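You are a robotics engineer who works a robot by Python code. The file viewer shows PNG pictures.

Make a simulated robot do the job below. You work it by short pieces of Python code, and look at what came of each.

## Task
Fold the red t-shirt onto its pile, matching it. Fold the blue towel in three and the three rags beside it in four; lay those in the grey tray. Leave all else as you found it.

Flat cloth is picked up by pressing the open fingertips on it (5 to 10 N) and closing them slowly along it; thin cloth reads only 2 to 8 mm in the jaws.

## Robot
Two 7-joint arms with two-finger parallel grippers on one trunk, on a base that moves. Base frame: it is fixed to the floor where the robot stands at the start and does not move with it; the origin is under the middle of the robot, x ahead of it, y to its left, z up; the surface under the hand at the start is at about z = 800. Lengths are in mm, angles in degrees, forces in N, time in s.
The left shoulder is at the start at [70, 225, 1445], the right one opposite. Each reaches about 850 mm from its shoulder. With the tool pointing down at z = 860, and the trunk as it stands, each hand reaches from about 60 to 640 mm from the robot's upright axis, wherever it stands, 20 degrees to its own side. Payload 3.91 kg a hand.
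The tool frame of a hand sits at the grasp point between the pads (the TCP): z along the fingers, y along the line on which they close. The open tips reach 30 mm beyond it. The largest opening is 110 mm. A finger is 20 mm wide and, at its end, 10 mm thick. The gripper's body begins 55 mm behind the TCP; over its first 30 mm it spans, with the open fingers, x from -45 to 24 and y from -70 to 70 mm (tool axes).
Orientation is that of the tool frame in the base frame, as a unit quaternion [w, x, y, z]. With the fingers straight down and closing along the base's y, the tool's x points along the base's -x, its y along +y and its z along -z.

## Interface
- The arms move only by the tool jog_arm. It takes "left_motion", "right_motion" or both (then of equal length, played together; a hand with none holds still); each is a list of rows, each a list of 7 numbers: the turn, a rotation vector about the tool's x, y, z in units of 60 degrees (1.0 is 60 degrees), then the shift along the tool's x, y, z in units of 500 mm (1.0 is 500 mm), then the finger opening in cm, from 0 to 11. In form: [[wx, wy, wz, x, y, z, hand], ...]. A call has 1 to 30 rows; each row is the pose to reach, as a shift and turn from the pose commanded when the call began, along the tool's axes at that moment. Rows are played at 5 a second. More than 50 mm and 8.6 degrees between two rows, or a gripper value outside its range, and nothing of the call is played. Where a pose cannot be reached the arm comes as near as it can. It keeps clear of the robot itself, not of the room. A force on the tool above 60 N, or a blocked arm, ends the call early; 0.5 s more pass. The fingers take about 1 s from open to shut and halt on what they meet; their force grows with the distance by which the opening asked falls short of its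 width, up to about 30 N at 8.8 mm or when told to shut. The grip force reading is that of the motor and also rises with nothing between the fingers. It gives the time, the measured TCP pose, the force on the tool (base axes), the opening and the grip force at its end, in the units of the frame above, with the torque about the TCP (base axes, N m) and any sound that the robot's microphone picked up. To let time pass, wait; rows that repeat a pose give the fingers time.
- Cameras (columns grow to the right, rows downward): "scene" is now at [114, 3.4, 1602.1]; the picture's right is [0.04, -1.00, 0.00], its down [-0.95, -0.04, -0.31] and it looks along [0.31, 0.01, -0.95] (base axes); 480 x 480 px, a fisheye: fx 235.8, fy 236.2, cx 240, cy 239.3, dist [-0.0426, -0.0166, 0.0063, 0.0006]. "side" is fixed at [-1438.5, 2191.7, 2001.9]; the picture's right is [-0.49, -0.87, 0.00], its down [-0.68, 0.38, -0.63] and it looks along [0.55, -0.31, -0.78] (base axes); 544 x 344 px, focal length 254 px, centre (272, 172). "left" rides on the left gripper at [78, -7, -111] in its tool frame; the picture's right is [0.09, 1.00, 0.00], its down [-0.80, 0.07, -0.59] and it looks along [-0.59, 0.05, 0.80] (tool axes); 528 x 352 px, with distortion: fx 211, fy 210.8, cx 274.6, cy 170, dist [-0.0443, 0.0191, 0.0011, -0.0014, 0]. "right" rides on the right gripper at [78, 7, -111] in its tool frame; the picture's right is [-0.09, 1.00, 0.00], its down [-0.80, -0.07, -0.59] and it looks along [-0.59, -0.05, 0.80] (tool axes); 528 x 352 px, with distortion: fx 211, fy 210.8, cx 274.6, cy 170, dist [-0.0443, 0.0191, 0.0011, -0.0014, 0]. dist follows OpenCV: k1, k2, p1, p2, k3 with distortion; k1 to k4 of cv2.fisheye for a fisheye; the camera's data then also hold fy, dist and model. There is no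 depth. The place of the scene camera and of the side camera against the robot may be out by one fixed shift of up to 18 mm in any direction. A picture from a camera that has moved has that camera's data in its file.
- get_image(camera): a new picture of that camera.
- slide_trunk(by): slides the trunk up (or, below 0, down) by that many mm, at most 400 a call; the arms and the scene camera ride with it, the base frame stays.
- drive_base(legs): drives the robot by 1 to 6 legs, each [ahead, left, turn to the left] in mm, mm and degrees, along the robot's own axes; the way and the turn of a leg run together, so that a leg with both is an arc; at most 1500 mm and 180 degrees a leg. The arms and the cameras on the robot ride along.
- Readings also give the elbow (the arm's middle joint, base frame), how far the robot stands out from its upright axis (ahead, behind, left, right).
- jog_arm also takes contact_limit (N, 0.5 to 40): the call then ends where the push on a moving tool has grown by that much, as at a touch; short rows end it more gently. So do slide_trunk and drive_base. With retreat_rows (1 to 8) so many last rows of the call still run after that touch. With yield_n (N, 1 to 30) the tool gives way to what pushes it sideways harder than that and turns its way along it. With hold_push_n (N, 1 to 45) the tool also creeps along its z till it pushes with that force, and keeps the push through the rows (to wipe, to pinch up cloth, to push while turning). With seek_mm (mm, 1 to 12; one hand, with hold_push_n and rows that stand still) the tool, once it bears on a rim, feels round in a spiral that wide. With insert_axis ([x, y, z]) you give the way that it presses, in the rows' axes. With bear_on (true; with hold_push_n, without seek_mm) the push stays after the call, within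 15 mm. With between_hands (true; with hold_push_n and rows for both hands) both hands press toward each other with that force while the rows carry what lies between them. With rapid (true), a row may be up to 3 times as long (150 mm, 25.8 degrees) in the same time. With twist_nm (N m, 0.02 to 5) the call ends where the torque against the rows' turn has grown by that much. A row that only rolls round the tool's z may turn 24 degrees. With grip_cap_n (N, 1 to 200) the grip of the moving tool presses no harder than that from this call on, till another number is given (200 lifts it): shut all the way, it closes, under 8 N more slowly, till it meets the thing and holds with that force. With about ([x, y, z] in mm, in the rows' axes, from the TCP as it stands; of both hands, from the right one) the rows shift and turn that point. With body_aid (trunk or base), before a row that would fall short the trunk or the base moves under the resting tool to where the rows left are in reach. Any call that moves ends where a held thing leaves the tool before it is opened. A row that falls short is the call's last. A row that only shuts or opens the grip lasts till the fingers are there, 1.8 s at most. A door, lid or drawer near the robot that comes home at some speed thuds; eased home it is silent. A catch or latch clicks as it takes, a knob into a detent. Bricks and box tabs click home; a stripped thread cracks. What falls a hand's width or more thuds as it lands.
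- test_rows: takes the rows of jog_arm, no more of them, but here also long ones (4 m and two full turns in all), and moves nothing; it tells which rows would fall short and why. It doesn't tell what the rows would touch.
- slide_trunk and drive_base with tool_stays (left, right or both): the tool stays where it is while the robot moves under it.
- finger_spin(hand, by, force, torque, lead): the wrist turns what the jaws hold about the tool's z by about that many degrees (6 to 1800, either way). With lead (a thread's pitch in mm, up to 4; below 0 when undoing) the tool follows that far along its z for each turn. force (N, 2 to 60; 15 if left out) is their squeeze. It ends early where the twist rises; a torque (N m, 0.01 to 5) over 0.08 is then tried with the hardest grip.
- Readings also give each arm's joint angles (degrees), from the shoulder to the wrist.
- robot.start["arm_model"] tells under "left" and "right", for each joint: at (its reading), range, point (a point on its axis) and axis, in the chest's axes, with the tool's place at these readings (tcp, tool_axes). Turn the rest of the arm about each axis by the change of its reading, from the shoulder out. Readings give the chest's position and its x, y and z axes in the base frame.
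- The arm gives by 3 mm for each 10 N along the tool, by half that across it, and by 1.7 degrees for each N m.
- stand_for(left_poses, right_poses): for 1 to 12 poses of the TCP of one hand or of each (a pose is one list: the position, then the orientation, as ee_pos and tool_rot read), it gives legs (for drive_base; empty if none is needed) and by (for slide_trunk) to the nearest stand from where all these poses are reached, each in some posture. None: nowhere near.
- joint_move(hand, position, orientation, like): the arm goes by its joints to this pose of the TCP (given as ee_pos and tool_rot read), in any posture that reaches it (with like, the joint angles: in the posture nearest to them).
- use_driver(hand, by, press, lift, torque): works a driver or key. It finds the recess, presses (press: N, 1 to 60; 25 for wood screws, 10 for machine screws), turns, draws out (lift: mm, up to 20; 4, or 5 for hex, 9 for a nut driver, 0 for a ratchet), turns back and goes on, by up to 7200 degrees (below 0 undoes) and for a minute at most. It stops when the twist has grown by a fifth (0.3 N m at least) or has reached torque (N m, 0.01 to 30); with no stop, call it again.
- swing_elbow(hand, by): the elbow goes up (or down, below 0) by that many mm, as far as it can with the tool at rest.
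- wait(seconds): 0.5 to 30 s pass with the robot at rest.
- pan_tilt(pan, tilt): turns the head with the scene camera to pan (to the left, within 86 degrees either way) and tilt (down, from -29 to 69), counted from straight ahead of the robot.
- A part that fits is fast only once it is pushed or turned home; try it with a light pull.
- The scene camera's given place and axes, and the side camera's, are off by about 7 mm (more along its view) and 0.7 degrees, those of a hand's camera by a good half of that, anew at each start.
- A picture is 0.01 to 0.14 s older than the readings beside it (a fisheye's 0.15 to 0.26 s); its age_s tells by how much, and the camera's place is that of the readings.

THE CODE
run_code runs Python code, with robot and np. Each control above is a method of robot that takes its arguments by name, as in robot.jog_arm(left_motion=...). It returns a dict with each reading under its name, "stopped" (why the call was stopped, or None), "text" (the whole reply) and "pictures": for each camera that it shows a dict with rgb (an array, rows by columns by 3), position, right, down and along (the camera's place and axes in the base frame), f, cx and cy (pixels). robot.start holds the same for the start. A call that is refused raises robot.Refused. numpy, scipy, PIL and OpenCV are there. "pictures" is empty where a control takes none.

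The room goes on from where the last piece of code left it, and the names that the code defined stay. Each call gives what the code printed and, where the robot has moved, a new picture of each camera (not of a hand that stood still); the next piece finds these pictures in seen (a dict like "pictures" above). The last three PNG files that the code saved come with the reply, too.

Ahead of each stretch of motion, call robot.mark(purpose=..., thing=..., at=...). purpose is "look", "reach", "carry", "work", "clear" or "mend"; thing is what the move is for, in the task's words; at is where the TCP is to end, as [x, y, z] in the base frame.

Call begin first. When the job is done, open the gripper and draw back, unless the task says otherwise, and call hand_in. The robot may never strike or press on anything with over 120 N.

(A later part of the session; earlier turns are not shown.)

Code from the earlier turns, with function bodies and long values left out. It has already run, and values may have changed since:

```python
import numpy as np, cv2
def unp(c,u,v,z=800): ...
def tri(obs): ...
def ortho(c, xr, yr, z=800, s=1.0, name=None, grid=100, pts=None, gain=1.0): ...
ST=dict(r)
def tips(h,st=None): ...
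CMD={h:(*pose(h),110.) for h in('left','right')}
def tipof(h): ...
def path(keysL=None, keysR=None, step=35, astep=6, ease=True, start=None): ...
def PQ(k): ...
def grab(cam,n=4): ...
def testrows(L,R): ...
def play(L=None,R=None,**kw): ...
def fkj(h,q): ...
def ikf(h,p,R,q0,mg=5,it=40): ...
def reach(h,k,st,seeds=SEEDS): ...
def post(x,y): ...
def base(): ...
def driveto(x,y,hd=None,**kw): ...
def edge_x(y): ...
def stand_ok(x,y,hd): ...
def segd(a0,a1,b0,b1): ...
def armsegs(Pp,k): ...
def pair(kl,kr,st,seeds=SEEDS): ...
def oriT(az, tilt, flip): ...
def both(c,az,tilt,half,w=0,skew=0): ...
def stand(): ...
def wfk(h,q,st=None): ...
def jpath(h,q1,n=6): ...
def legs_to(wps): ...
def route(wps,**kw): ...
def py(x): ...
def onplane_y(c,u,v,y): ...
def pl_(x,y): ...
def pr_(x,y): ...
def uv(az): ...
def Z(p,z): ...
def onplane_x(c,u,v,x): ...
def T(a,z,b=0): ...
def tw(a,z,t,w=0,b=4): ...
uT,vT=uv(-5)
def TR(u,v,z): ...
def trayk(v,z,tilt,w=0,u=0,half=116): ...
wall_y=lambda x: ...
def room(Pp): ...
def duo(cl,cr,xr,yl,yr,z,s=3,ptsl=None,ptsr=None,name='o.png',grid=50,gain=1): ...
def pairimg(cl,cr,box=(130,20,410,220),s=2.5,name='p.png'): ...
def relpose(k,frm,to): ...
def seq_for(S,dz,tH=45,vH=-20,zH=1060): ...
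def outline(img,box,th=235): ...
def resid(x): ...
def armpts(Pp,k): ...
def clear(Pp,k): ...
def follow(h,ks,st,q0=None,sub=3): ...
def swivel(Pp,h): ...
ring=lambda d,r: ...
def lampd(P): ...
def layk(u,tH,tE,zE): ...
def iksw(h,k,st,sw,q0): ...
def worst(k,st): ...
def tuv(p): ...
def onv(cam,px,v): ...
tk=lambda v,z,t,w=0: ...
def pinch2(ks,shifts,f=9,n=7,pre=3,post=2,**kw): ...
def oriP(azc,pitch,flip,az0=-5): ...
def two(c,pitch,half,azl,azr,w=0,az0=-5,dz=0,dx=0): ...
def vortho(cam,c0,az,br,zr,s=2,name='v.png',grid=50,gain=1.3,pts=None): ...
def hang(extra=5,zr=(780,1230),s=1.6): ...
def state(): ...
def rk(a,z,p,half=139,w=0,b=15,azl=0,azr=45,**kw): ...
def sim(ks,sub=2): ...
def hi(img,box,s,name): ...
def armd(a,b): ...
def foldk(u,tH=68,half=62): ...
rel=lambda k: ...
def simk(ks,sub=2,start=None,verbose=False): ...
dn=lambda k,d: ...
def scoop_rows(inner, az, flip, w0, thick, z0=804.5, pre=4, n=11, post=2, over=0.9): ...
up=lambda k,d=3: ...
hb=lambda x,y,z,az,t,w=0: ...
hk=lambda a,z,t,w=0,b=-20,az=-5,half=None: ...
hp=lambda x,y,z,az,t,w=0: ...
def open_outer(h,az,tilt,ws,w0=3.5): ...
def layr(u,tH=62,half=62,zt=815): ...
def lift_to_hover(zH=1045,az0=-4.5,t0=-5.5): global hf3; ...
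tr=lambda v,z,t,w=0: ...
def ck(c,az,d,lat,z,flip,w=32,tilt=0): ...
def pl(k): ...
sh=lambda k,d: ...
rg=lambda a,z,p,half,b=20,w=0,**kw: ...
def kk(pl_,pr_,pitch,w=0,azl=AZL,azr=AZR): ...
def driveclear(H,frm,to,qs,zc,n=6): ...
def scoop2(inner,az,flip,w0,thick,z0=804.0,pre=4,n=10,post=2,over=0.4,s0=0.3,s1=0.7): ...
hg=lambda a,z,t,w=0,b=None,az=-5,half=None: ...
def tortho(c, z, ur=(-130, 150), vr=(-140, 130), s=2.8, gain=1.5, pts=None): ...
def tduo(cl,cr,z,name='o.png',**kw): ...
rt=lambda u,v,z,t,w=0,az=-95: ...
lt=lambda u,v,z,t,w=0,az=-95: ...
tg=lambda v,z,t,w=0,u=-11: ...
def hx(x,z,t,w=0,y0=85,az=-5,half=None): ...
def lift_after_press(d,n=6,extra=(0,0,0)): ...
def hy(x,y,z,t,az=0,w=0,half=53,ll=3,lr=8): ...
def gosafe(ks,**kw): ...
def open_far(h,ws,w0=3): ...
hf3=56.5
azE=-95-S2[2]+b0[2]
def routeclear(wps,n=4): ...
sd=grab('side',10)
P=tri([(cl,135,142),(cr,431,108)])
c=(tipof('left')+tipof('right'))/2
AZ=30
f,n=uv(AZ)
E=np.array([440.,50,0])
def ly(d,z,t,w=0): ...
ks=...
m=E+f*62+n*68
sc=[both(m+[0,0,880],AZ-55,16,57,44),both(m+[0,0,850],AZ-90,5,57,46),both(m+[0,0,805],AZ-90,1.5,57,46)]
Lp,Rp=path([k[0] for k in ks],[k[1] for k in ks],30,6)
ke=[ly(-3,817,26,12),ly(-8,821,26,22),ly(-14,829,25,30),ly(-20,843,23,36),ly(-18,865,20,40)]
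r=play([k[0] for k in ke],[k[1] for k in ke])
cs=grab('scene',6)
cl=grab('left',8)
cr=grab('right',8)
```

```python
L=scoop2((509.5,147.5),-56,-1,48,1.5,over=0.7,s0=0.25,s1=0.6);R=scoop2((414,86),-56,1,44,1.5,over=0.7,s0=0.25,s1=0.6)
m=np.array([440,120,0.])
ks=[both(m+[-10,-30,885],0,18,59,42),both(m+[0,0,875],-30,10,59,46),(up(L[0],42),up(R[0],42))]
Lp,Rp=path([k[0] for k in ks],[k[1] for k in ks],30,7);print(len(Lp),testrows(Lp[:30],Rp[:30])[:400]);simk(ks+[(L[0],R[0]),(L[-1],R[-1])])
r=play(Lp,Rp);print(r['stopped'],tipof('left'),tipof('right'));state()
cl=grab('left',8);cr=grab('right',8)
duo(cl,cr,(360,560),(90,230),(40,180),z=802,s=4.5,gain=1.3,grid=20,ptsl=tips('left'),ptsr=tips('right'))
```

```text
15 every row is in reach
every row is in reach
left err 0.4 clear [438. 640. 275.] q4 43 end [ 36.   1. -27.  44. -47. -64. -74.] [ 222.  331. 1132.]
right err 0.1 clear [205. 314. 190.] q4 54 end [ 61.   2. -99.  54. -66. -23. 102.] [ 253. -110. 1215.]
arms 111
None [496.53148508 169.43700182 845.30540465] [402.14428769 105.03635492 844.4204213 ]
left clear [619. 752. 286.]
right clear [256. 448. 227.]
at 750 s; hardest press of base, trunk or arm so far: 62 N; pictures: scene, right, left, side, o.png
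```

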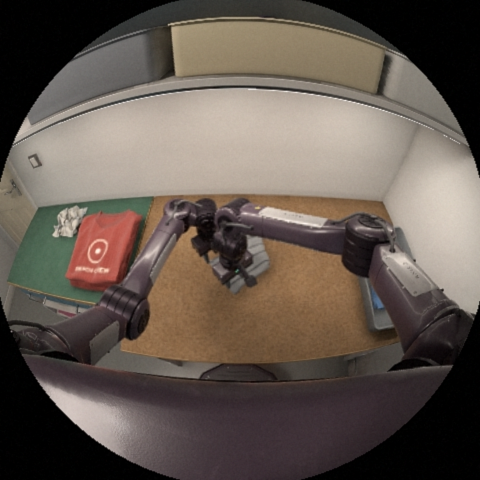

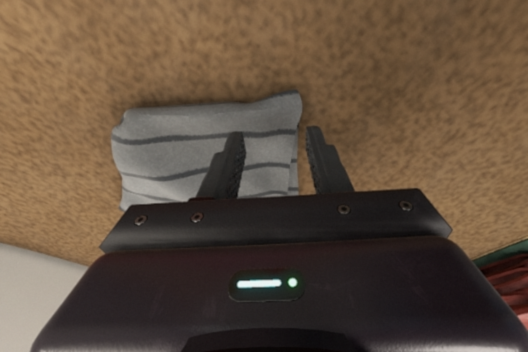

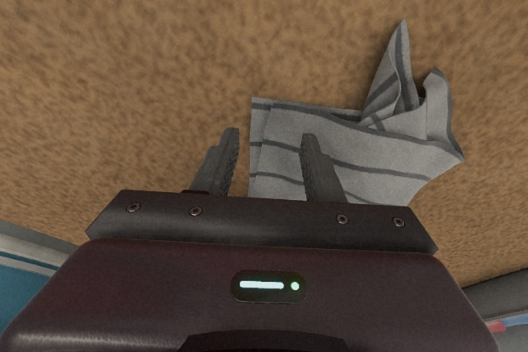

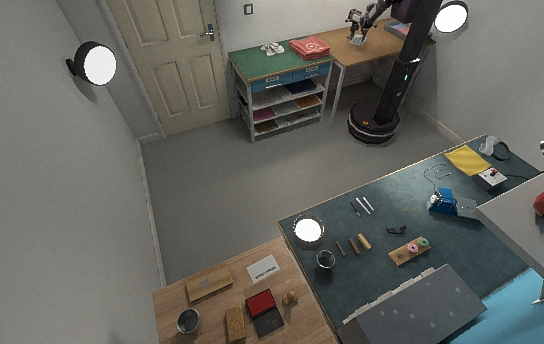

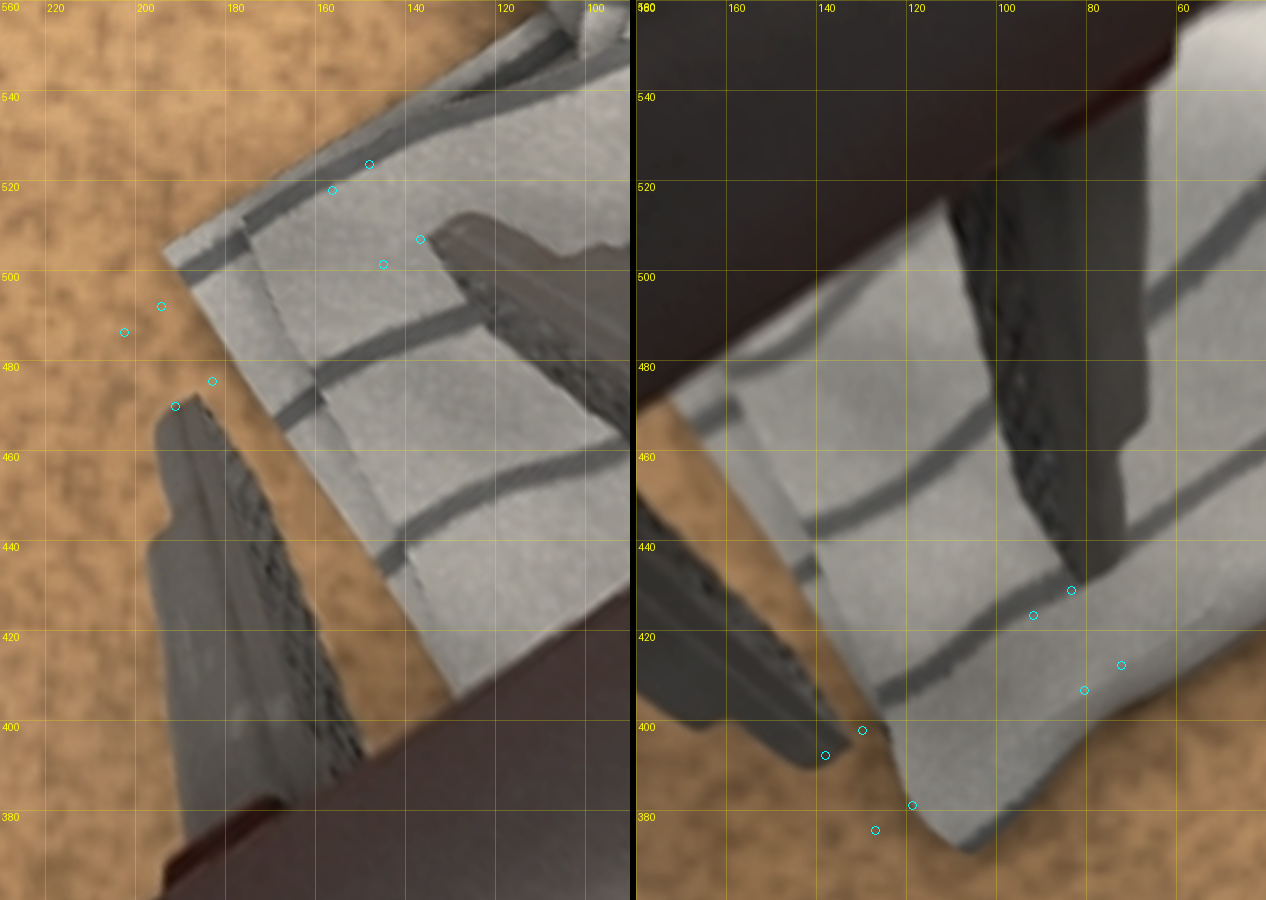

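```python
L=scoop2((510,148),-56,-1,48,1.5,over=0.7,s0=0.25,s1=0.6);R=scoop2((414.5,87),-56,1,46,1.5,over=0.7,s0=0.25,s1=0.6)
gosafe([(up(L[0],2.5),up(R[0],2.5))],step=18)
r=play(L,R,hold_push_n=14,grip_cap_n=25);print(r['stopped'],tipof('left'),tipof('right'),ST['left_width'],ST['right_width'],ST['left_ft_force'],ST['right_ft_force'])
cl=grab('left',6);cr=grab('right',6);pairimg(cl,cr,box=(180,60,380,200),s=3.5)
```

```text
stopped None
None [509.96448092 149.67663178 801.91109565] [413.76085778  90.97621181 801.71094819] 5.4 9.2 [-5.9, 5.2, 13.9] [-1.8, 7.5, 11.7]
at 756 s; hardest press of base, trunk or arm so far: 62 N; pictures: scene, right, left, side, p.png
```

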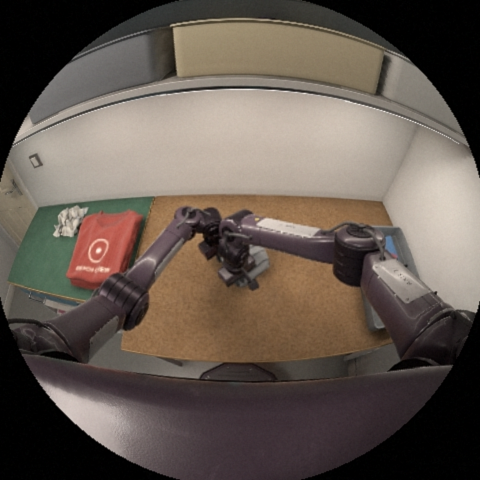

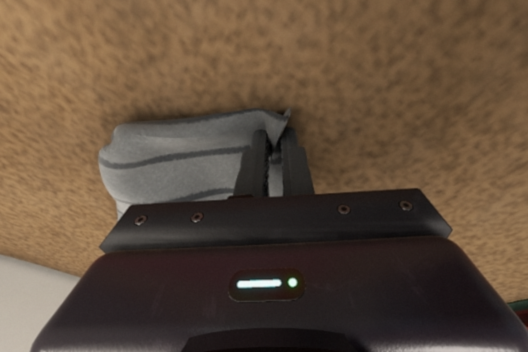

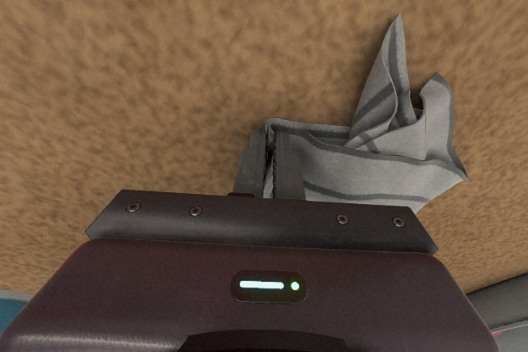

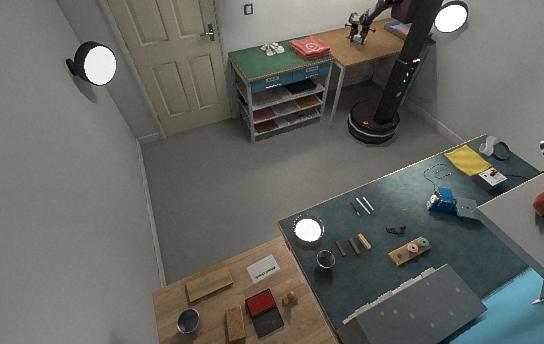

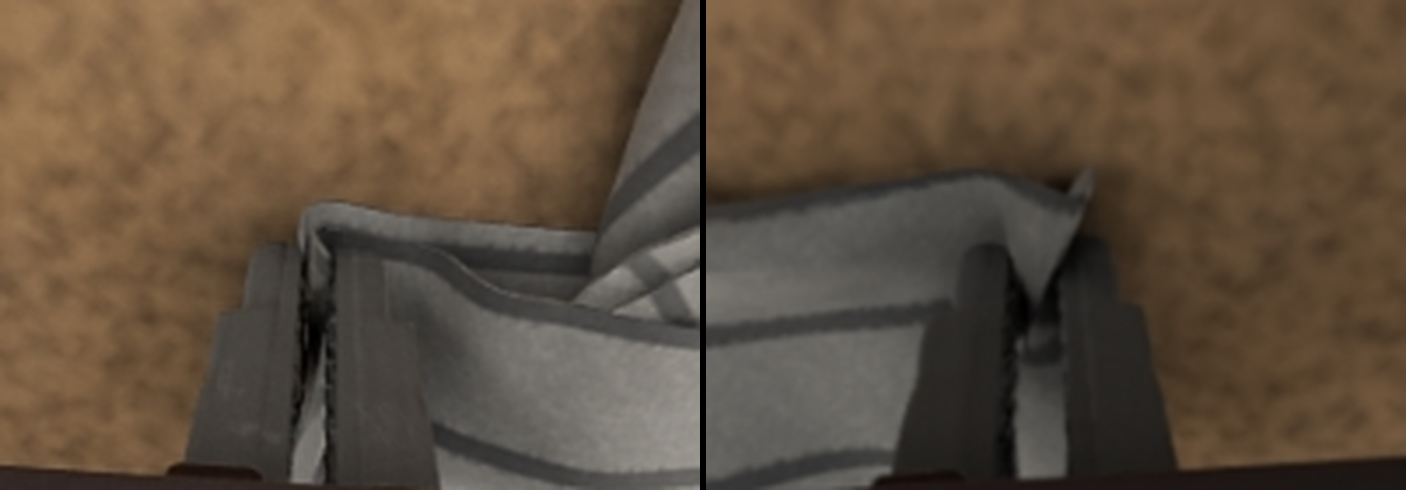

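```python
hf3=56.5
ks=[both((463,118,830),-56,6,hf3),both((478,102,890),-54,18,hf3),both((510,88,970),-48,38,hf3),both((550,95,1060),-40,55,hf3),both((585,115,1135),-33,60,hf3)]
Lp,Rp=path([k[0] for k in ks],[k[1] for k in ks],30,6);print(len(Lp),testrows(Lp[:30],Rp[:30])[:400]);simk(ks,verbose=True)
```

```text
15 every row is in reach
every row is in reach
left err 0.1 clear [614. 740. 125.] q4 40 end [ 23.   6.  -4.  98. -45. -51. -59.] [ 166.  373. 1098.]
     [ 38.   1. -28.  41. -46. -63. -74.] [ 224.  331. 1138.] [624. 740. 310.]
     [ 36.   1. -24.  48. -53. -67. -70.] [ 218.  336. 1132.] [619. 742. 295.]
     [ 30.   3. -16.  64. -60. -66. -64.] [ 195.  349. 1115.] [614. 745. 260.]
     [ 23.   6. -11.  82. -56. -55. -62.] [ 163.  368. 1097.] [621. 759. 220.]
     [ 19.   7.  -7.  94. -47. -47. -63.] [ 145.  377. 1089.] [643. 780. 183.]
     [ 23.   6.  -4.  98. -45. -51. -59.] [ 166.  373. 1098.] [674. 800. 125.]
right err 10.3 clear [259. 457. 146.] q4 52 end [ 113.  -19. -132.   77.  -79.  -18.  124.] [ 257.   -5. 1462.]
     [ 61.   1. -98.  52. -66. -23. 101.] [ 248. -102. 1214.] [261. 466. 248.]
     [ 63.   3. -97.  58. -70. -24. 104.] [ 254. -114. 1226.] [259. 457. 235.]
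     [  72.    1. -102.   66.  -79.  -28.  116.] [ 271. -106. 1267.] [274. 466. 197.]
     [  94.  -13. -128.   73.  -79.  -15.  133.] [ 282.  -37. 1370.] [294. 466. 153.]
     [ 106.  -19. -134.   79.  -79.  -16.  133.] [ 268.   -7. 1429.] [294. 466. 167.]
     [ 113.  -19. -132.   77.  -79.  -18.  124.] [ 257.   -5. 1462.] [294. 466. 146.]
arms 110
at 756 s; hardest press of base, trunk or arm so far: 62 N; pictures: scene, side
```

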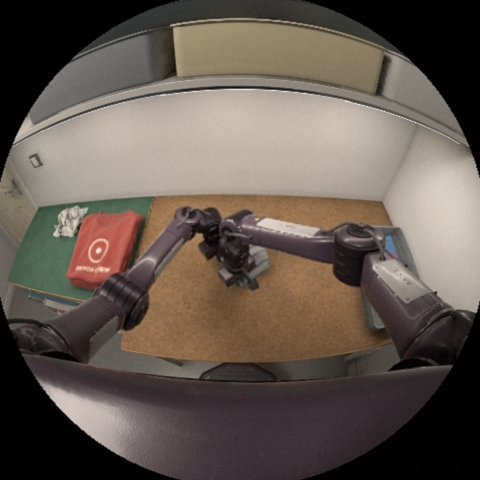

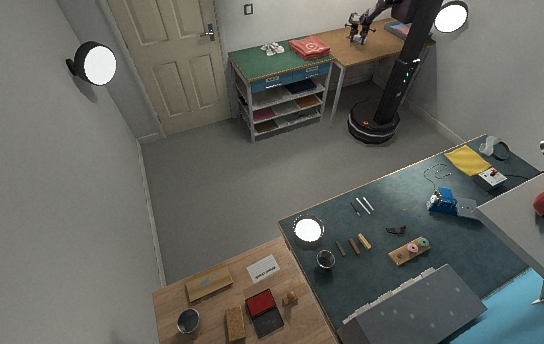

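```python
ks=[both((463,118,830),-55,6,hf3),both((482,100,885),-42,20,hf3),both((520,85,960),-26,42,hf3),both((555,80,1050),-16,58,hf3),both((580,85,1130),-12,64,hf3)]
Lp,Rp=path([k[0] for k in ks],[k[1] for k in ks],30,6);print(len(Lp),testrows(Lp[:30],Rp[:30])[:400]);simk(ks,verbose=True)
```

```text
17 every row is in reach
every row is in reach
left err 0.5 clear [587. 740. 160.] q4 40 end [ 27.  23. -44. 106.  13. -60. -57.] [ 179.  445. 1121.]
     [ 38.   1. -28.  41. -46. -63. -74.] [ 224.  331. 1138.] [624. 740. 310.]
     [ 36.   1. -24.  48. -52. -68. -69.] [ 216.  337. 1131.] [619. 742. 296.]
     [ 25.   5. -19.  71. -52. -66. -57.] [ 172.  362. 1101.] [610. 749. 270.]
     [ 16.  16. -29.  93. -23. -56. -53.] [ 133.  418. 1090.] [598. 749. 252.]
     [ 21.  23. -43. 102.   6. -54. -55.] [ 151.  447. 1106.] [587. 741. 220.]
     [ 27.  23. -44. 106.  13. -60. -57.] [ 179.  445. 1121.] [595. 743. 160.]
right err 0.3 clear [258. 392. 131.] q4 52 end [  99.   15. -113.   97.  -65.  -58.   87.] [ 272. -180. 1404.]
     [ 61.   1. -98.  52. -66. -23. 101.] [ 248. -102. 1214.] [261. 466. 248.]
     [ 63.   3. -97.  58. -70. -24. 103.] [ 254. -115. 1227.] [258. 456. 234.]
     [  71.    5. -102.   69.  -75.  -33.  102.] [ 268. -126. 1261.] [264. 446. 202.]
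     [  80.    8. -110.   83.  -74.  -49.   99.] [ 278. -143. 1306.] [270. 430. 169.]
     [  90.   13. -114.   93.  -68.  -59.   93.] [ 279. -167. 1359.] [274. 406. 148.]
     [  99.   15. -113.   97.  -65.  -58.   87.] [ 272. -180. 1404.] [280. 392. 131.]
arms 111
at 756 s; hardest press of base, trunk or arm so far: 62 N; pictures: scene, side
```

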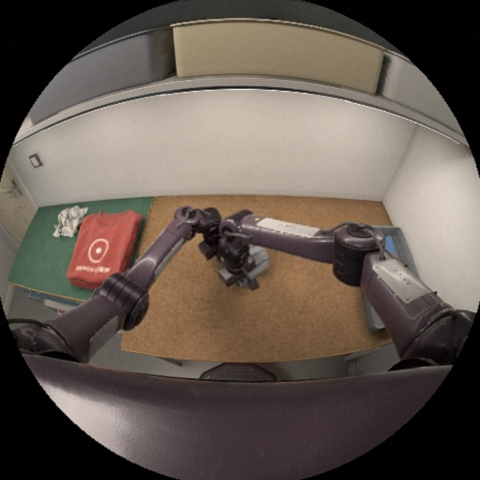

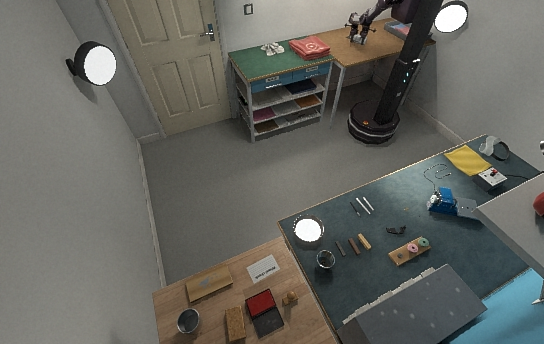

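```python
CMD['left']=sh(CMD['left'],(4,-4,-7));CMD['right']=sh(CMD['right'],(2,-5,-6))
gosafe(ks,step=28,astep=6);print(tipof('left'),tipof('right'),ST['left_width'],ST['right_width'],ST['left_elbow'],ST['right_elbow']);state()
cl=grab('left',8);cr=grab('right',8);sd=grab('side',8);pairimg(cl,cr,box=(50,20,500,220),s=1.7);hi(sd['rgb'],(325,0,395,55),12,'c.png')
```

```text
stopped None
[ 588.87188578  141.84914469 1130.12180793] [ 567.46367542   32.04650965 1130.29069158] 2.7 5.1 [179.0, 450.0, 1121.0] [276.0, -178.0, 1401.0]
left clear [594. 743. 156.]
right clear [279. 395. 131.]
at 762 s; hardest press of base, trunk or arm so far: 62 N; pictures: scene, right, left, side, p.png, c.png
```

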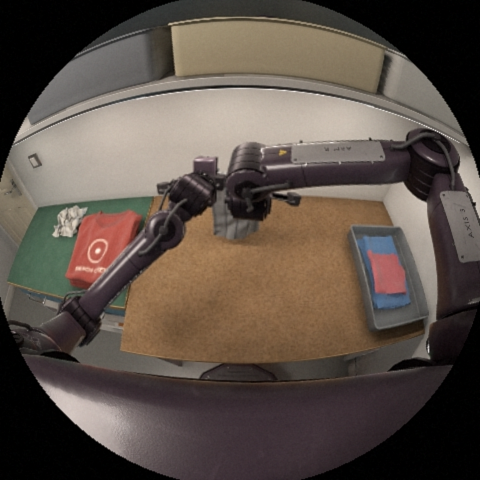

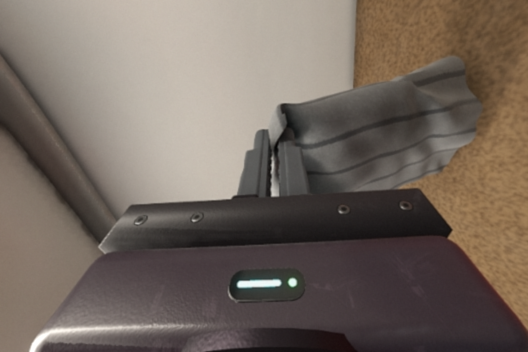

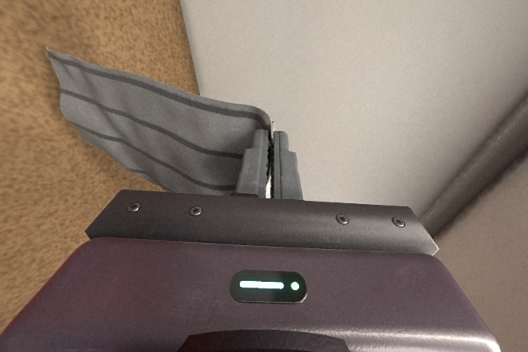

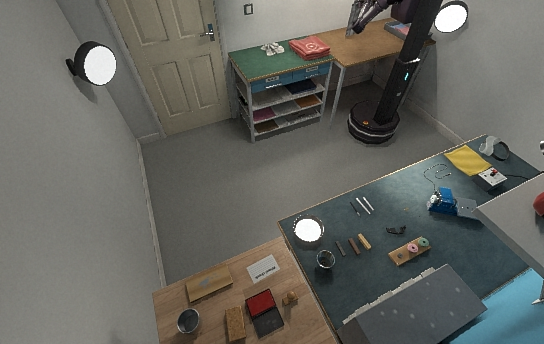

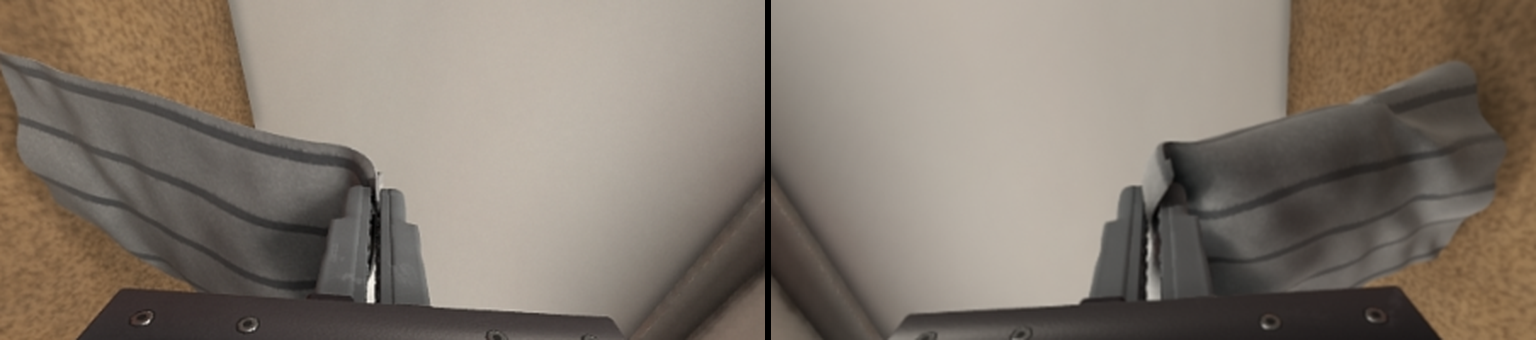

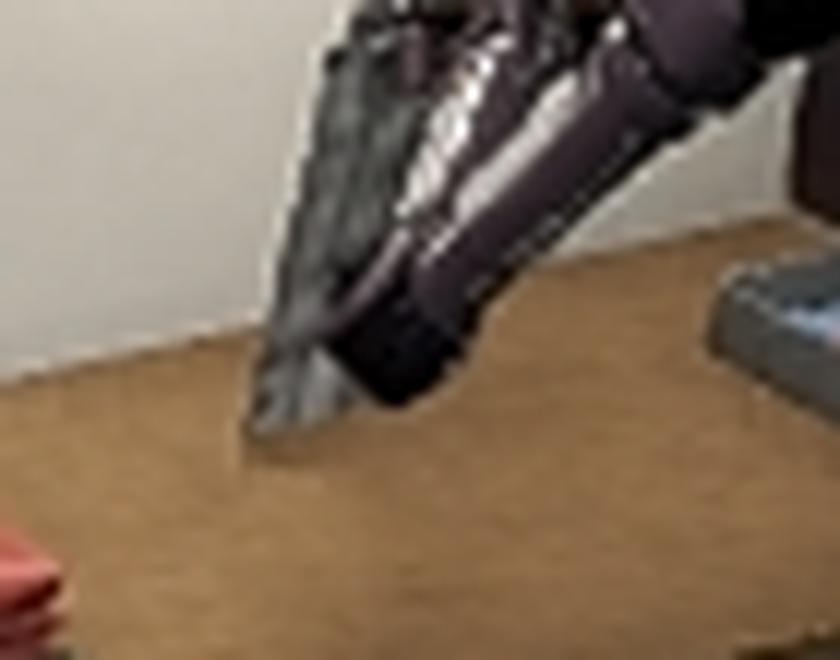

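```python
cl=grab('left',10);cr=grab('right',10);cs=grab('scene',8)
hi(cl['rgb'],(30,25,310,200),4,'a.png');hi(cr['rgb'],(250,30,510,200),4,'b.png');hi(cs['rgb'],(190,180,290,260),9,'c.png')
```

```text
at 762 s; hardest press of base, trunk or arm so far: 62 N; pictures: a.png, b.png, c.png
```

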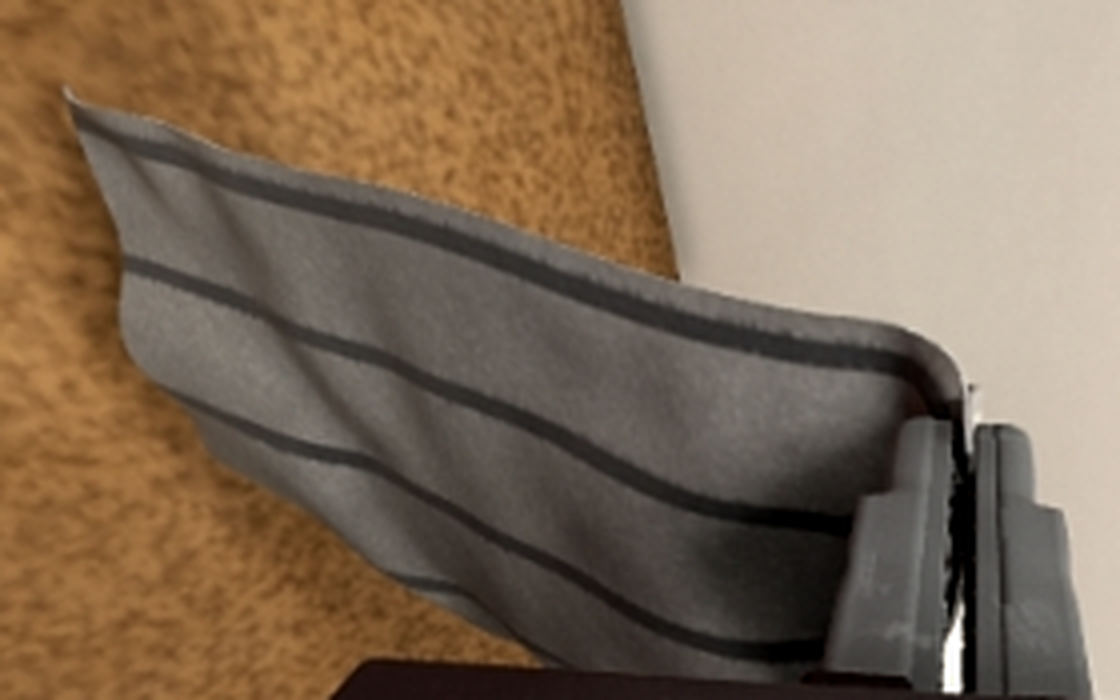

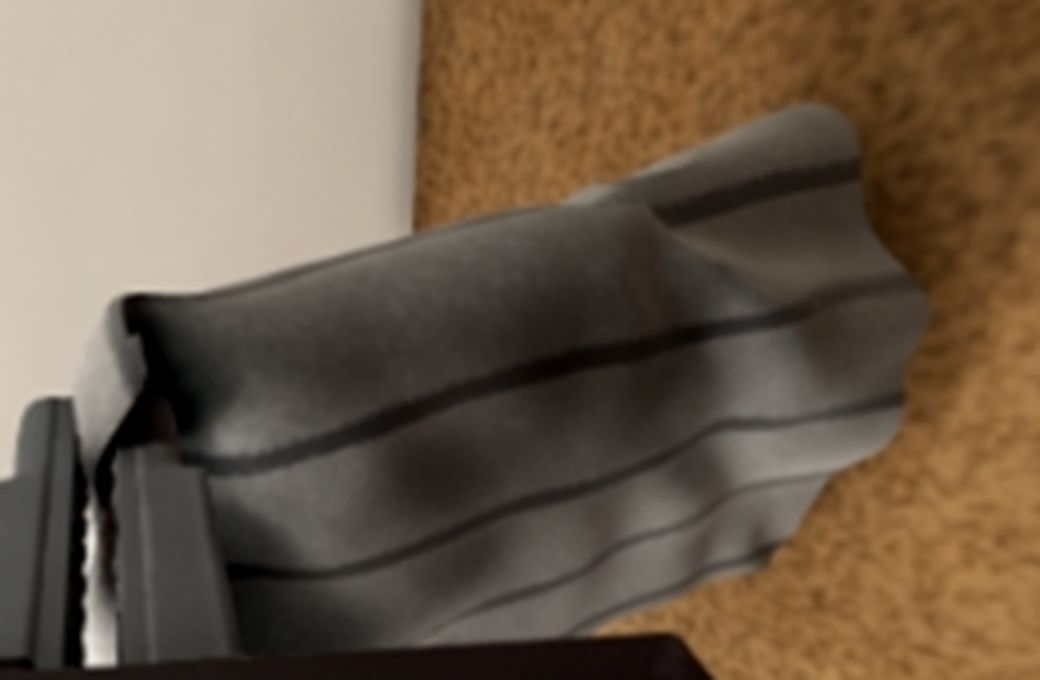

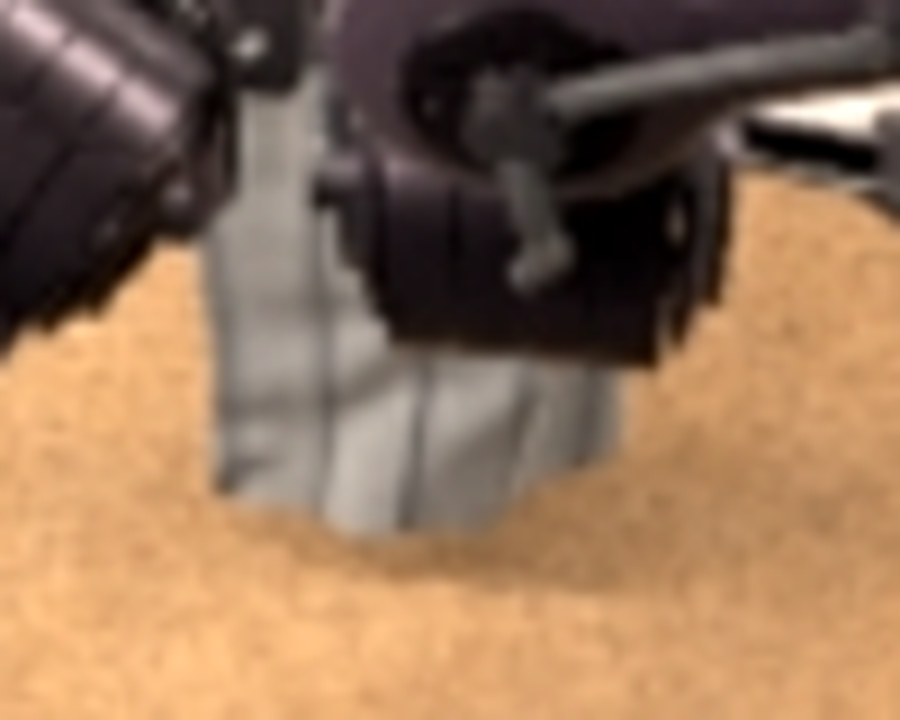

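```python
def plan_at(S,keys,zc=None,verbose=False,start=None):
    # follows keys (world poses) as if standing at S, starting from the present arm poses carried there
    b0=tuple(base());zc=zc or ST['chest position'][2];F=[]
    for i,h in enumerate(('left','right')):
        k0=relpose(CMD[h],b0,S);k0=(k0[0]+[0,0,zc-ST['chest position'][2]],k0[1],k0[2])
        f=follow(h,[k0]+[k[i] for k in keys],(S[0],S[1],zc,S[2]),q0=ST[h+'_joint angles'],sub=3);F.append(f)
        print(h,'err',[round(x[1]) for x in f[3::3]],'clear',np.min([clear(x[2],x[3]) for x in f[3:]],0).round(),'q4',[int(x[0][3]) for x in f[3::3]])
        if verbose:
            for x in f[3::3]: print('    ',x[0].round(),x[2][3].round(),clear(x[2],x[3]).round())
    print('arms',int(min(armd(a,b) for a,b in zip(*F))))
def tq(v,z,t,w=0,u=10,az=-95): return both(TR(u,v,z),az,t,hf3,w)
KS=[tq(205,1125,62,u=-10,az=-85),tq(205,1092,60,u=-10,az=-87),tq(150,1070,60,u=-3,az=-92),tq(80,1040,60,u=5),tq(0,1000,60),tq(-60,965,60),tq(-112,940,60),tq(-70,930,52),tq(-10,905,40),tq(30,878,30),tq(50,848,20)]
for S in [(58,118,-68.5),(70,95,-66),(75,90,-62)]:
    print(S);plan_at(S,KS)
plan_at((70,95,-66),KS,verbose=True)
```

```text
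(58, 118, -68.5)
left err [0, 0, 0, 0, 0, 0, 1, 0, 0, 0, 0] clear [239.  64. 131.] q4 [135, 131, 117, 99, 77, 55, 22, 42, 52, 52, 38]
right err [59, 63, 54, 32, 0, 0, 12, 0, 0, 0, 0] clear [ 65.  64. 191.] q4 [101, 98, 86, 65, 45, 28, 22, 28, 40, 40, 29]
arms 105
(70, 95, -66)
left err [0, 0, 0, 0, 0, 0, 0, 0, 0, 0, 0] clear [239.  64. 142.] q4 [138, 134, 120, 103, 81, 60, 33, 48, 58, 58, 48]
right err [63, 67, 58, 38, 0, 0, 6, 0, 0, 0, 0] clear [ 91.  64. 188.] q4 [107, 104, 94, 77, 51, 37, 22, 29, 38, 38, 29]
arms 104
(75, 90, -62)
left err [0, 0, 0, 0, 0, 0, 0, 0, 0, 0, 0] clear [239.  64. 145.] q4 [136, 132, 119, 101, 79, 57, 25, 44, 55, 55, 44]
right err [59, 63, 54, 34, 0, 0, 0, 0, 0, 0, 0] clear [ 88.  64. 186.] q4 [111, 107, 98, 83, 60, 47, 29, 41, 49, 50, 45]
arms 104
left err [0, 0, 0, 0, 0, 0, 0, 0, 0, 0, 0] clear [239.  64. 142.] q4 [138, 134, 120, 103, 81, 60, 33, 48, 58, 58, 48]
     [-18.  40.   3. 138. -32. -42. -34.] [ 458.  250. 1138.] [323. 392. 142.]
     [-19.  40.   1. 134. -30. -38. -39.] [ 455.  253. 1138.] [320. 389. 149.]
     [ -4.  37.  -8. 121. -33. -35. -42.] [ 466.  193. 1120.] [294. 330. 148.]
     [ 10.  30. -17. 103. -32. -31. -49.] [ 462.  123. 1108.] [269. 256. 150.]
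     [ 23.  21. -25.  82. -26. -27. -58.] [ 443.   49. 1109.] [252. 176. 153.]
     [ 33.  12. -29.  61. -21. -20. -64.] [ 423.  -13. 1125.] [251. 116. 153.]
     [ 46.   3. -32.  33. -18.  -9. -69.] [ 398.  -82. 1167.] [239.  64. 152.]
     [ 40.   8. -31.  49. -23. -23. -65.] [ 415.  -47. 1144.] [250.  97. 152.]
     [ 35.  13. -29.  59. -33. -36. -59.] [ 429.  -19. 1132.] [257. 141. 151.]
     [ 34.  13. -28.  59. -40. -44. -55.] [ 430.  -16. 1131.] [263. 166. 151.]
     [ 39.  10. -28.  49. -45. -50. -55.] [ 422.  -40. 1143.] [269. 169. 150.]
right err [63, 67, 58, 38, 0, 0, 6, 0, 0, 0, 0] clear [ 91.  64. 188.] q4 [107, 104, 94, 77, 51, 37, 22, 29, 38, 38, 29]
     [ 125.  -19. -118.  108.  -79.  -18.  140.] [  90. -225. 1513.] [228. 332. 196.]
     [ 118.  -19. -120.  104.  -79.  -20.  140.] [  97. -240. 1484.] [226. 317. 197.]
     [ 110.  -19. -125.   94.  -79.  -23.  137.] [ 102. -253. 1450.] [202. 304. 188.]
     [  99.  -19. -129.   78.  -79.  -30.  129.] [ 106. -265. 1396.] [169. 257. 193.]
     [  83.  -19. -126.   51.  -77.  -43.  111.] [ 106. -263. 1318.] [124. 176. 216.]
     [  77.  -19. -132.   37.  -62.  -39.   98.] [ 102. -258. 1289.] [106. 116. 251.]
     [  70.  -19. -134.   22.  -49.  -35.   84.] [  98. -248. 1257.] [103.  64. 281.]
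     [  73.  -17. -127.   29.  -55.  -34.   85.] [  95. -258. 1270.] [102.  97. 263.]
     [  75.  -15. -121.   38.  -60.  -29.   89.] [  87. -269. 1278.] [ 97. 142. 252.]
     [  73.  -14. -117.   39.  -61.  -23.   87.] [  84. -269. 1271.] [ 92. 166. 256.]
     [  69.  -16. -115.   29.  -60.  -14.   80.] [  90. -256. 1255.] [ 94. 169. 269.]
arms 104
at 762 s; hardest press of base, trunk or arm so far: 62 N; pictures: none, as the robot has not moved
```

```python
SF=(75,90,-62);B1=(42,222,-62)
def shiftk(k,d): return tuple(sh(x,d) for x in k)
D=np.array([B1[0]-SF[0],B1[1]-SF[1],0.]);print(D@uT,D@vT)
for az,t,u in ((-88,60,25),(-82,60,20),(-85,50,25)):
    KS=[tq(50,1125,t,u=u,az=az),tq(50,1092,t,u=u,az=az),tq(5,1065,60,u=u,az=(az-92)/2),tq(-45,1030,60,u=20,az=-92),tq(-85,1000,60,u=14,az=-93),tq(-100,995,60),tq(-112,945,60),tq(-70,930,52),tq(-10,905,40),tq(30,878,30),tq(50,848,20)]
    print(az,t,u);plan_at(SF,KS)
```

```text
-44.37898307971849 128.62156063743768
-88 60 25
left err [0, 0, 0, 0, 0, 0, 0, 0, 0, 0, 0] clear [230.  64. 126.] q4 [104, 102, 89, 72, 56, 48, 27, 44, 55, 55, 45]
right err [2, 4, 0, 0, 0, 0, 0, 0, 0, 0, 0] clear [ 88.  64. 139.] q4 [84, 81, 72, 61, 51, 46, 31, 41, 49, 50, 45]
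arms 106
-82 60 20
left err [0, 0, 0, 0, 0, 0, 0, 0, 0, 0, 0] clear [230.  64. 132.] q4 [107, 105, 91, 72, 56, 48, 27, 44, 55, 55, 45]
right err [0, 0, 0, 0, 0, 0, 0, 0, 0, 0, 0] clear [ 88.  64. 151.] q4 [89, 86, 76, 61, 51, 46, 31, 41, 49, 50, 45]
arms 107
-85 50 25
left err [0, 0, 0, 0, 0, 0, 0, 0, 0, 0, 0] clear [230.  64.  96.] q4 [101, 99, 90, 72, 56, 48, 27, 44, 55, 56, 47]
right err [0, 0, 0, 0, 0, 0, 0, 0, 0, 0, 0] clear [ 88.  64. 120.] q4 [85, 83, 72, 61, 51, 46, 31, 41, 49, 50, 45]
arms 108
at 762 s; hardest press of base, trunk or arm so far: 62 N; pictures: none, as the robot has not moved
```

```python
B1=(62,215,-62);b0=tuple(base())
K0=tuple(relpose(k,SF,b0) for k in tq(50,1128,60,u=20,az=-82));print([(k[0]+k[1][:,2]*30).round() for k in K0])
simk([K0],sub=4)
robot.mark(purpose='carry',thing='grey rag',at=[380,-290,1140])
gosafe([K0],step=25,astep=5);print(ST['left_elbow'],ST['right_elbow'],ST['left_width'],ST['right_width'])
routeclear([(20,180,-30),B1],n=6)
```

```text
[array([ 587.,  159., 1128.]), array([ 539.,   57., 1128.])]
every row is in reach
left err 0.0 clear [595. 744. 149.] q4 107 end [ 18.  16. -17. 108. -29. -55. -51.] [ 148.  421. 1094.]
right err 0.1 clear [279. 394. 130.] q4 89 end [ 113.  -11. -128.   90.  -79.  -28.  124.] [ 269.  -45. 1468.]
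arms 107
stopped None
[142.0, 415.0, 1091.0] [275.0, -59.0, 1451.0] 2.7 5.1
route clear (lamp,wall,shelf) left [304. 361. 121.] right [203. 335. 114.]
at 763 s; hardest press of base, trunk or arm so far: 62 N; pictures: scene, right, left, side
```

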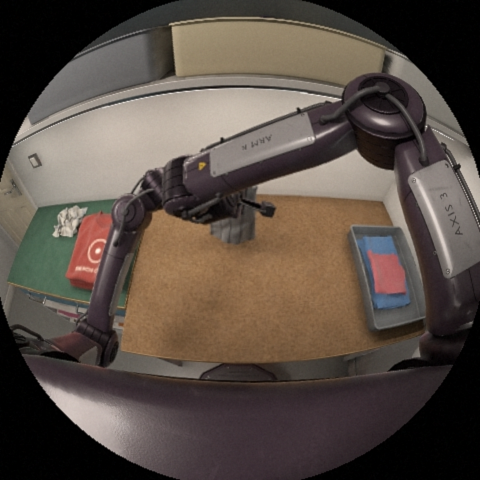

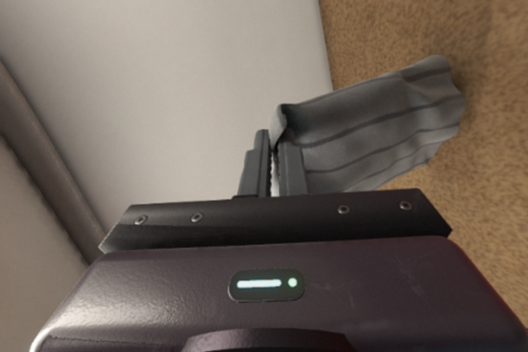

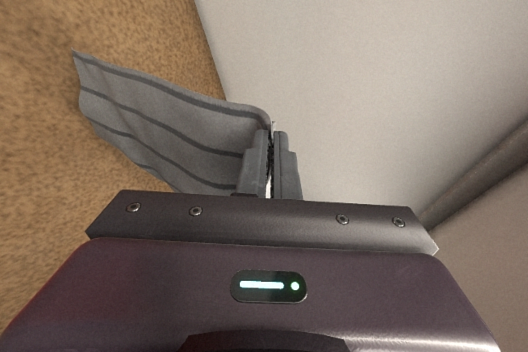

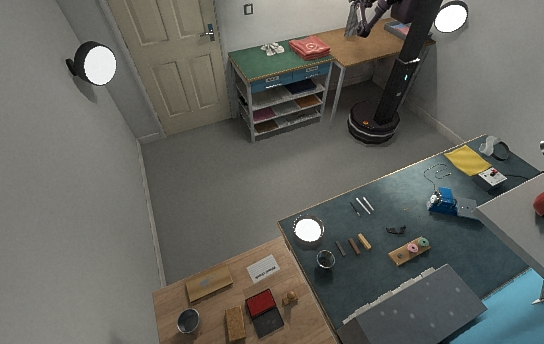

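```python
r=route([(20,180,-30),B1]);print(base(),ST['robot x, y, heading'],tuv(tipof('left')),tuv(tipof('right')),ST['left_width'],ST['right_width']);state()
cl=grab('left',8);cr=grab('right',8);cs=grab('scene',6);pairimg(cl,cr,box=(0,0,528,220),s=1.45)
```

```text
(68.8, 212.0, np.float64(-61.30768796962518)) [63.9, 216.5, -61.5] [  63.6  188.6 1126.8] [ -45.5  161.8 1127.6] 2.7 5.1
left clear [315. 364. 131.]
right clear [213. 338. 156.]
at 769 s; hardest press of base, trunk or arm so far: 62 N; pictures: scene, right, left, side, p.png
```

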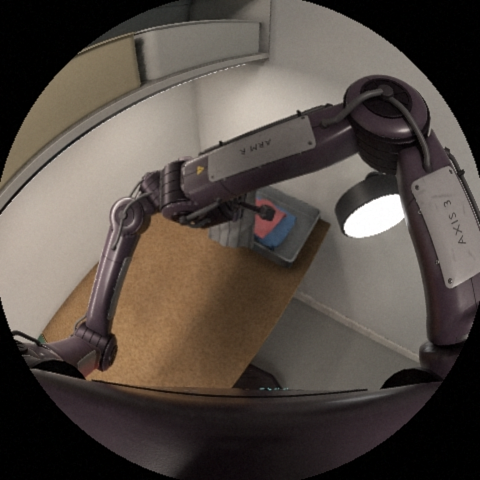

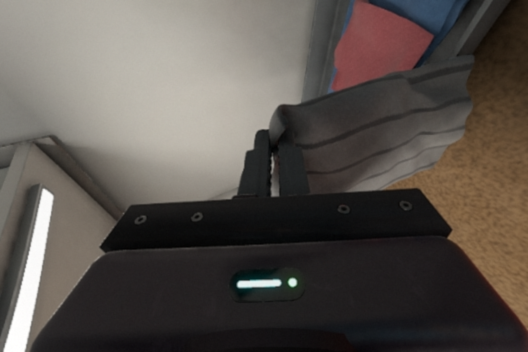

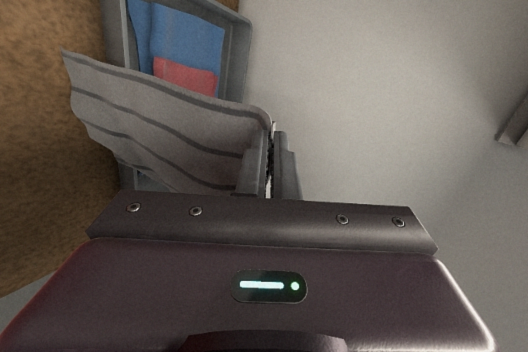

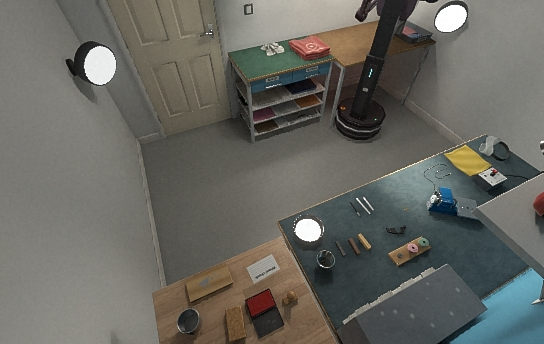

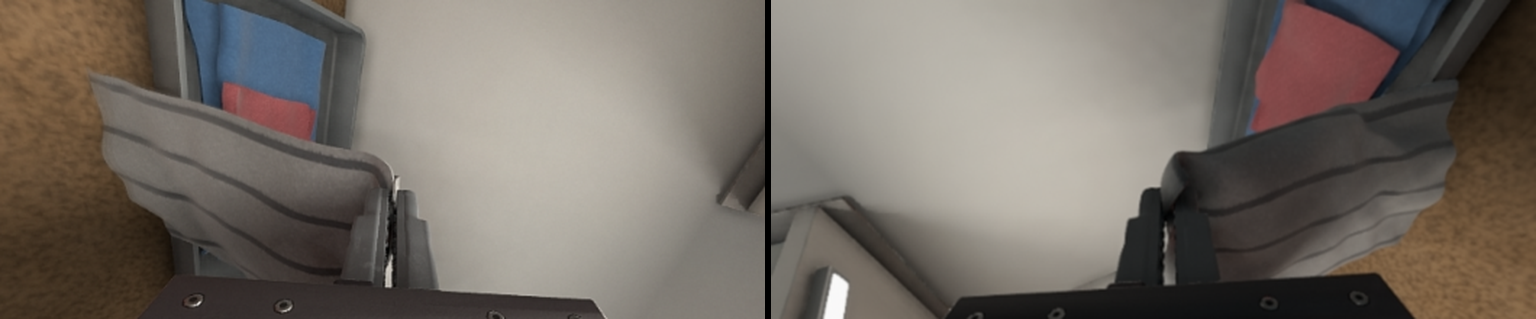

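```python
b0=tuple(base())
ks=[tq(172,1098,60,u=9,az=-84),tq(130,1068,60,u=8,az=-89),tq(85,1028,60,u=6,az=-93),tq(45,995,60,u=2,az=-94)]
Lp,Rp=path([k[0] for k in ks],[k[1] for k in ks],18,5);print(len(Lp),testrows(Lp[:30],Rp[:30])[:400]);simk(ks)
robot.mark(purpose='work',thing='grey rag',at=[420,-570,1010])
r=play(Lp,Rp);print(r['stopped'],tuv(tipof('left')),tuv(tipof('right')))
routeclear([(68,88,-61.3)],n=4)
cl=grab('left',6);cr=grab('right',6);pairimg(cl,cr,box=(0,0,528,220),s=1.45)
```

```text
14 every row is in reach
every row is in reach
left err 0.4 clear [254. 222. 134.] q4 55 end [ 38.   4. -27.  56. -22. -23. -70.] [ 404.   93. 1138.]
right err 0.4 clear [142. 220. 161.] q4 50 end [  87.  -15. -142.   50.  -65.  -29.  111.] [ 118. -163. 1336.]
arms 106
None [ 57.8  45.6 995.7] [-54.5  43.2 995.5]
route clear (lamp,wall,shelf) left [239.  99. 159.] right [ 96.  98. 223.]
at 773 s; hardest press of base, trunk or arm so far: 62 N; pictures: scene, right, left, side, p.png
```

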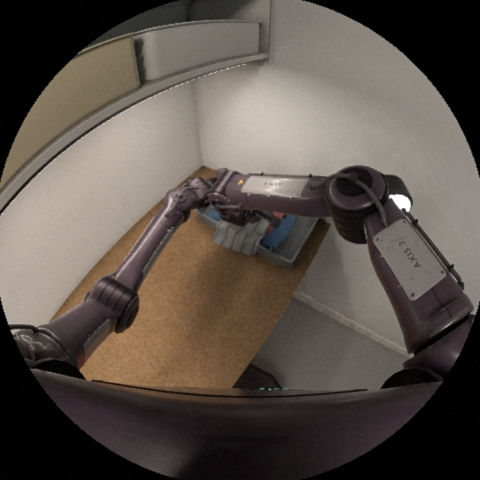

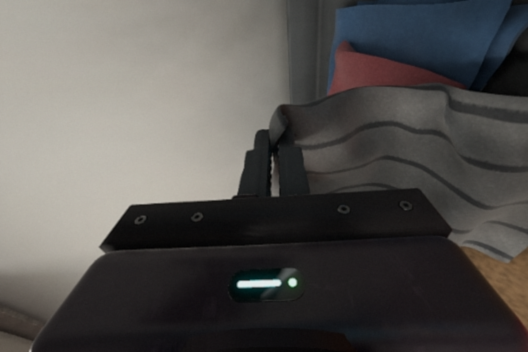

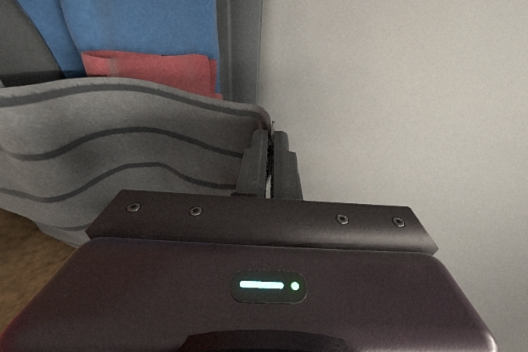

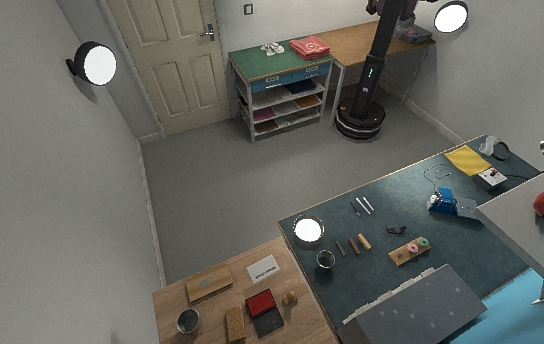

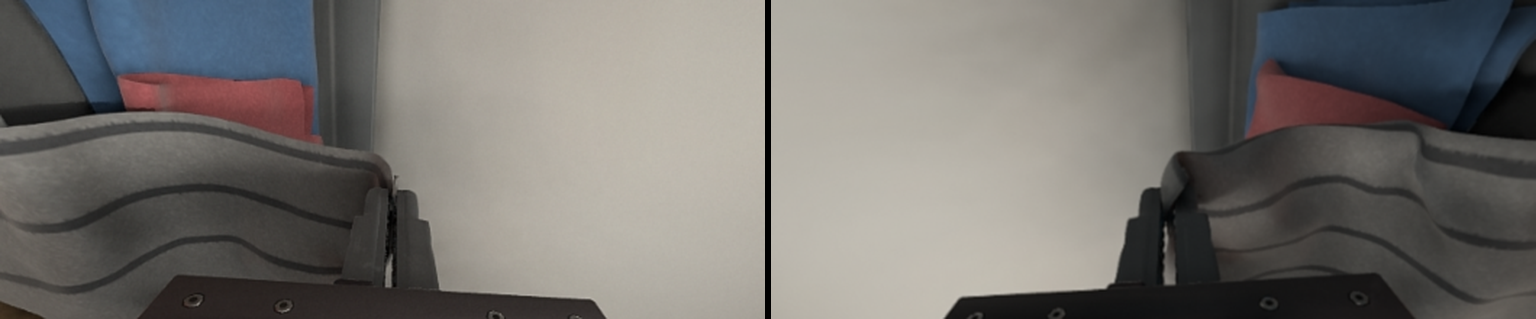

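```python
print(state())
import inspect
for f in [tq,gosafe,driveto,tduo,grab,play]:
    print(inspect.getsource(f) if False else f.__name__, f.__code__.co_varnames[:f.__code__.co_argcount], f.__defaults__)
for c in ['scene','left','right']:
    p=robot.get_image(camera=c)
    print(type(p), p.keys() if isinstance(p,dict) else None)
```

```text
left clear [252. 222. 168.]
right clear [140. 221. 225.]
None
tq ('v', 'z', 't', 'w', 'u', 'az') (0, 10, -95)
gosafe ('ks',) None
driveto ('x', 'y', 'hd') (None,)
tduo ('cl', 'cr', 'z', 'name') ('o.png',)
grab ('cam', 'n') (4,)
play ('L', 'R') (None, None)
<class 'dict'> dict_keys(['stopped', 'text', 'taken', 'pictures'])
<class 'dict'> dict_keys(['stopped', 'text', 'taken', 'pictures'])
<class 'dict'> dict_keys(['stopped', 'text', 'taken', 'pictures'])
at 773 s; hardest press of base, trunk or arm so far: 62 N; pictures: none, as the robot has not moved
```

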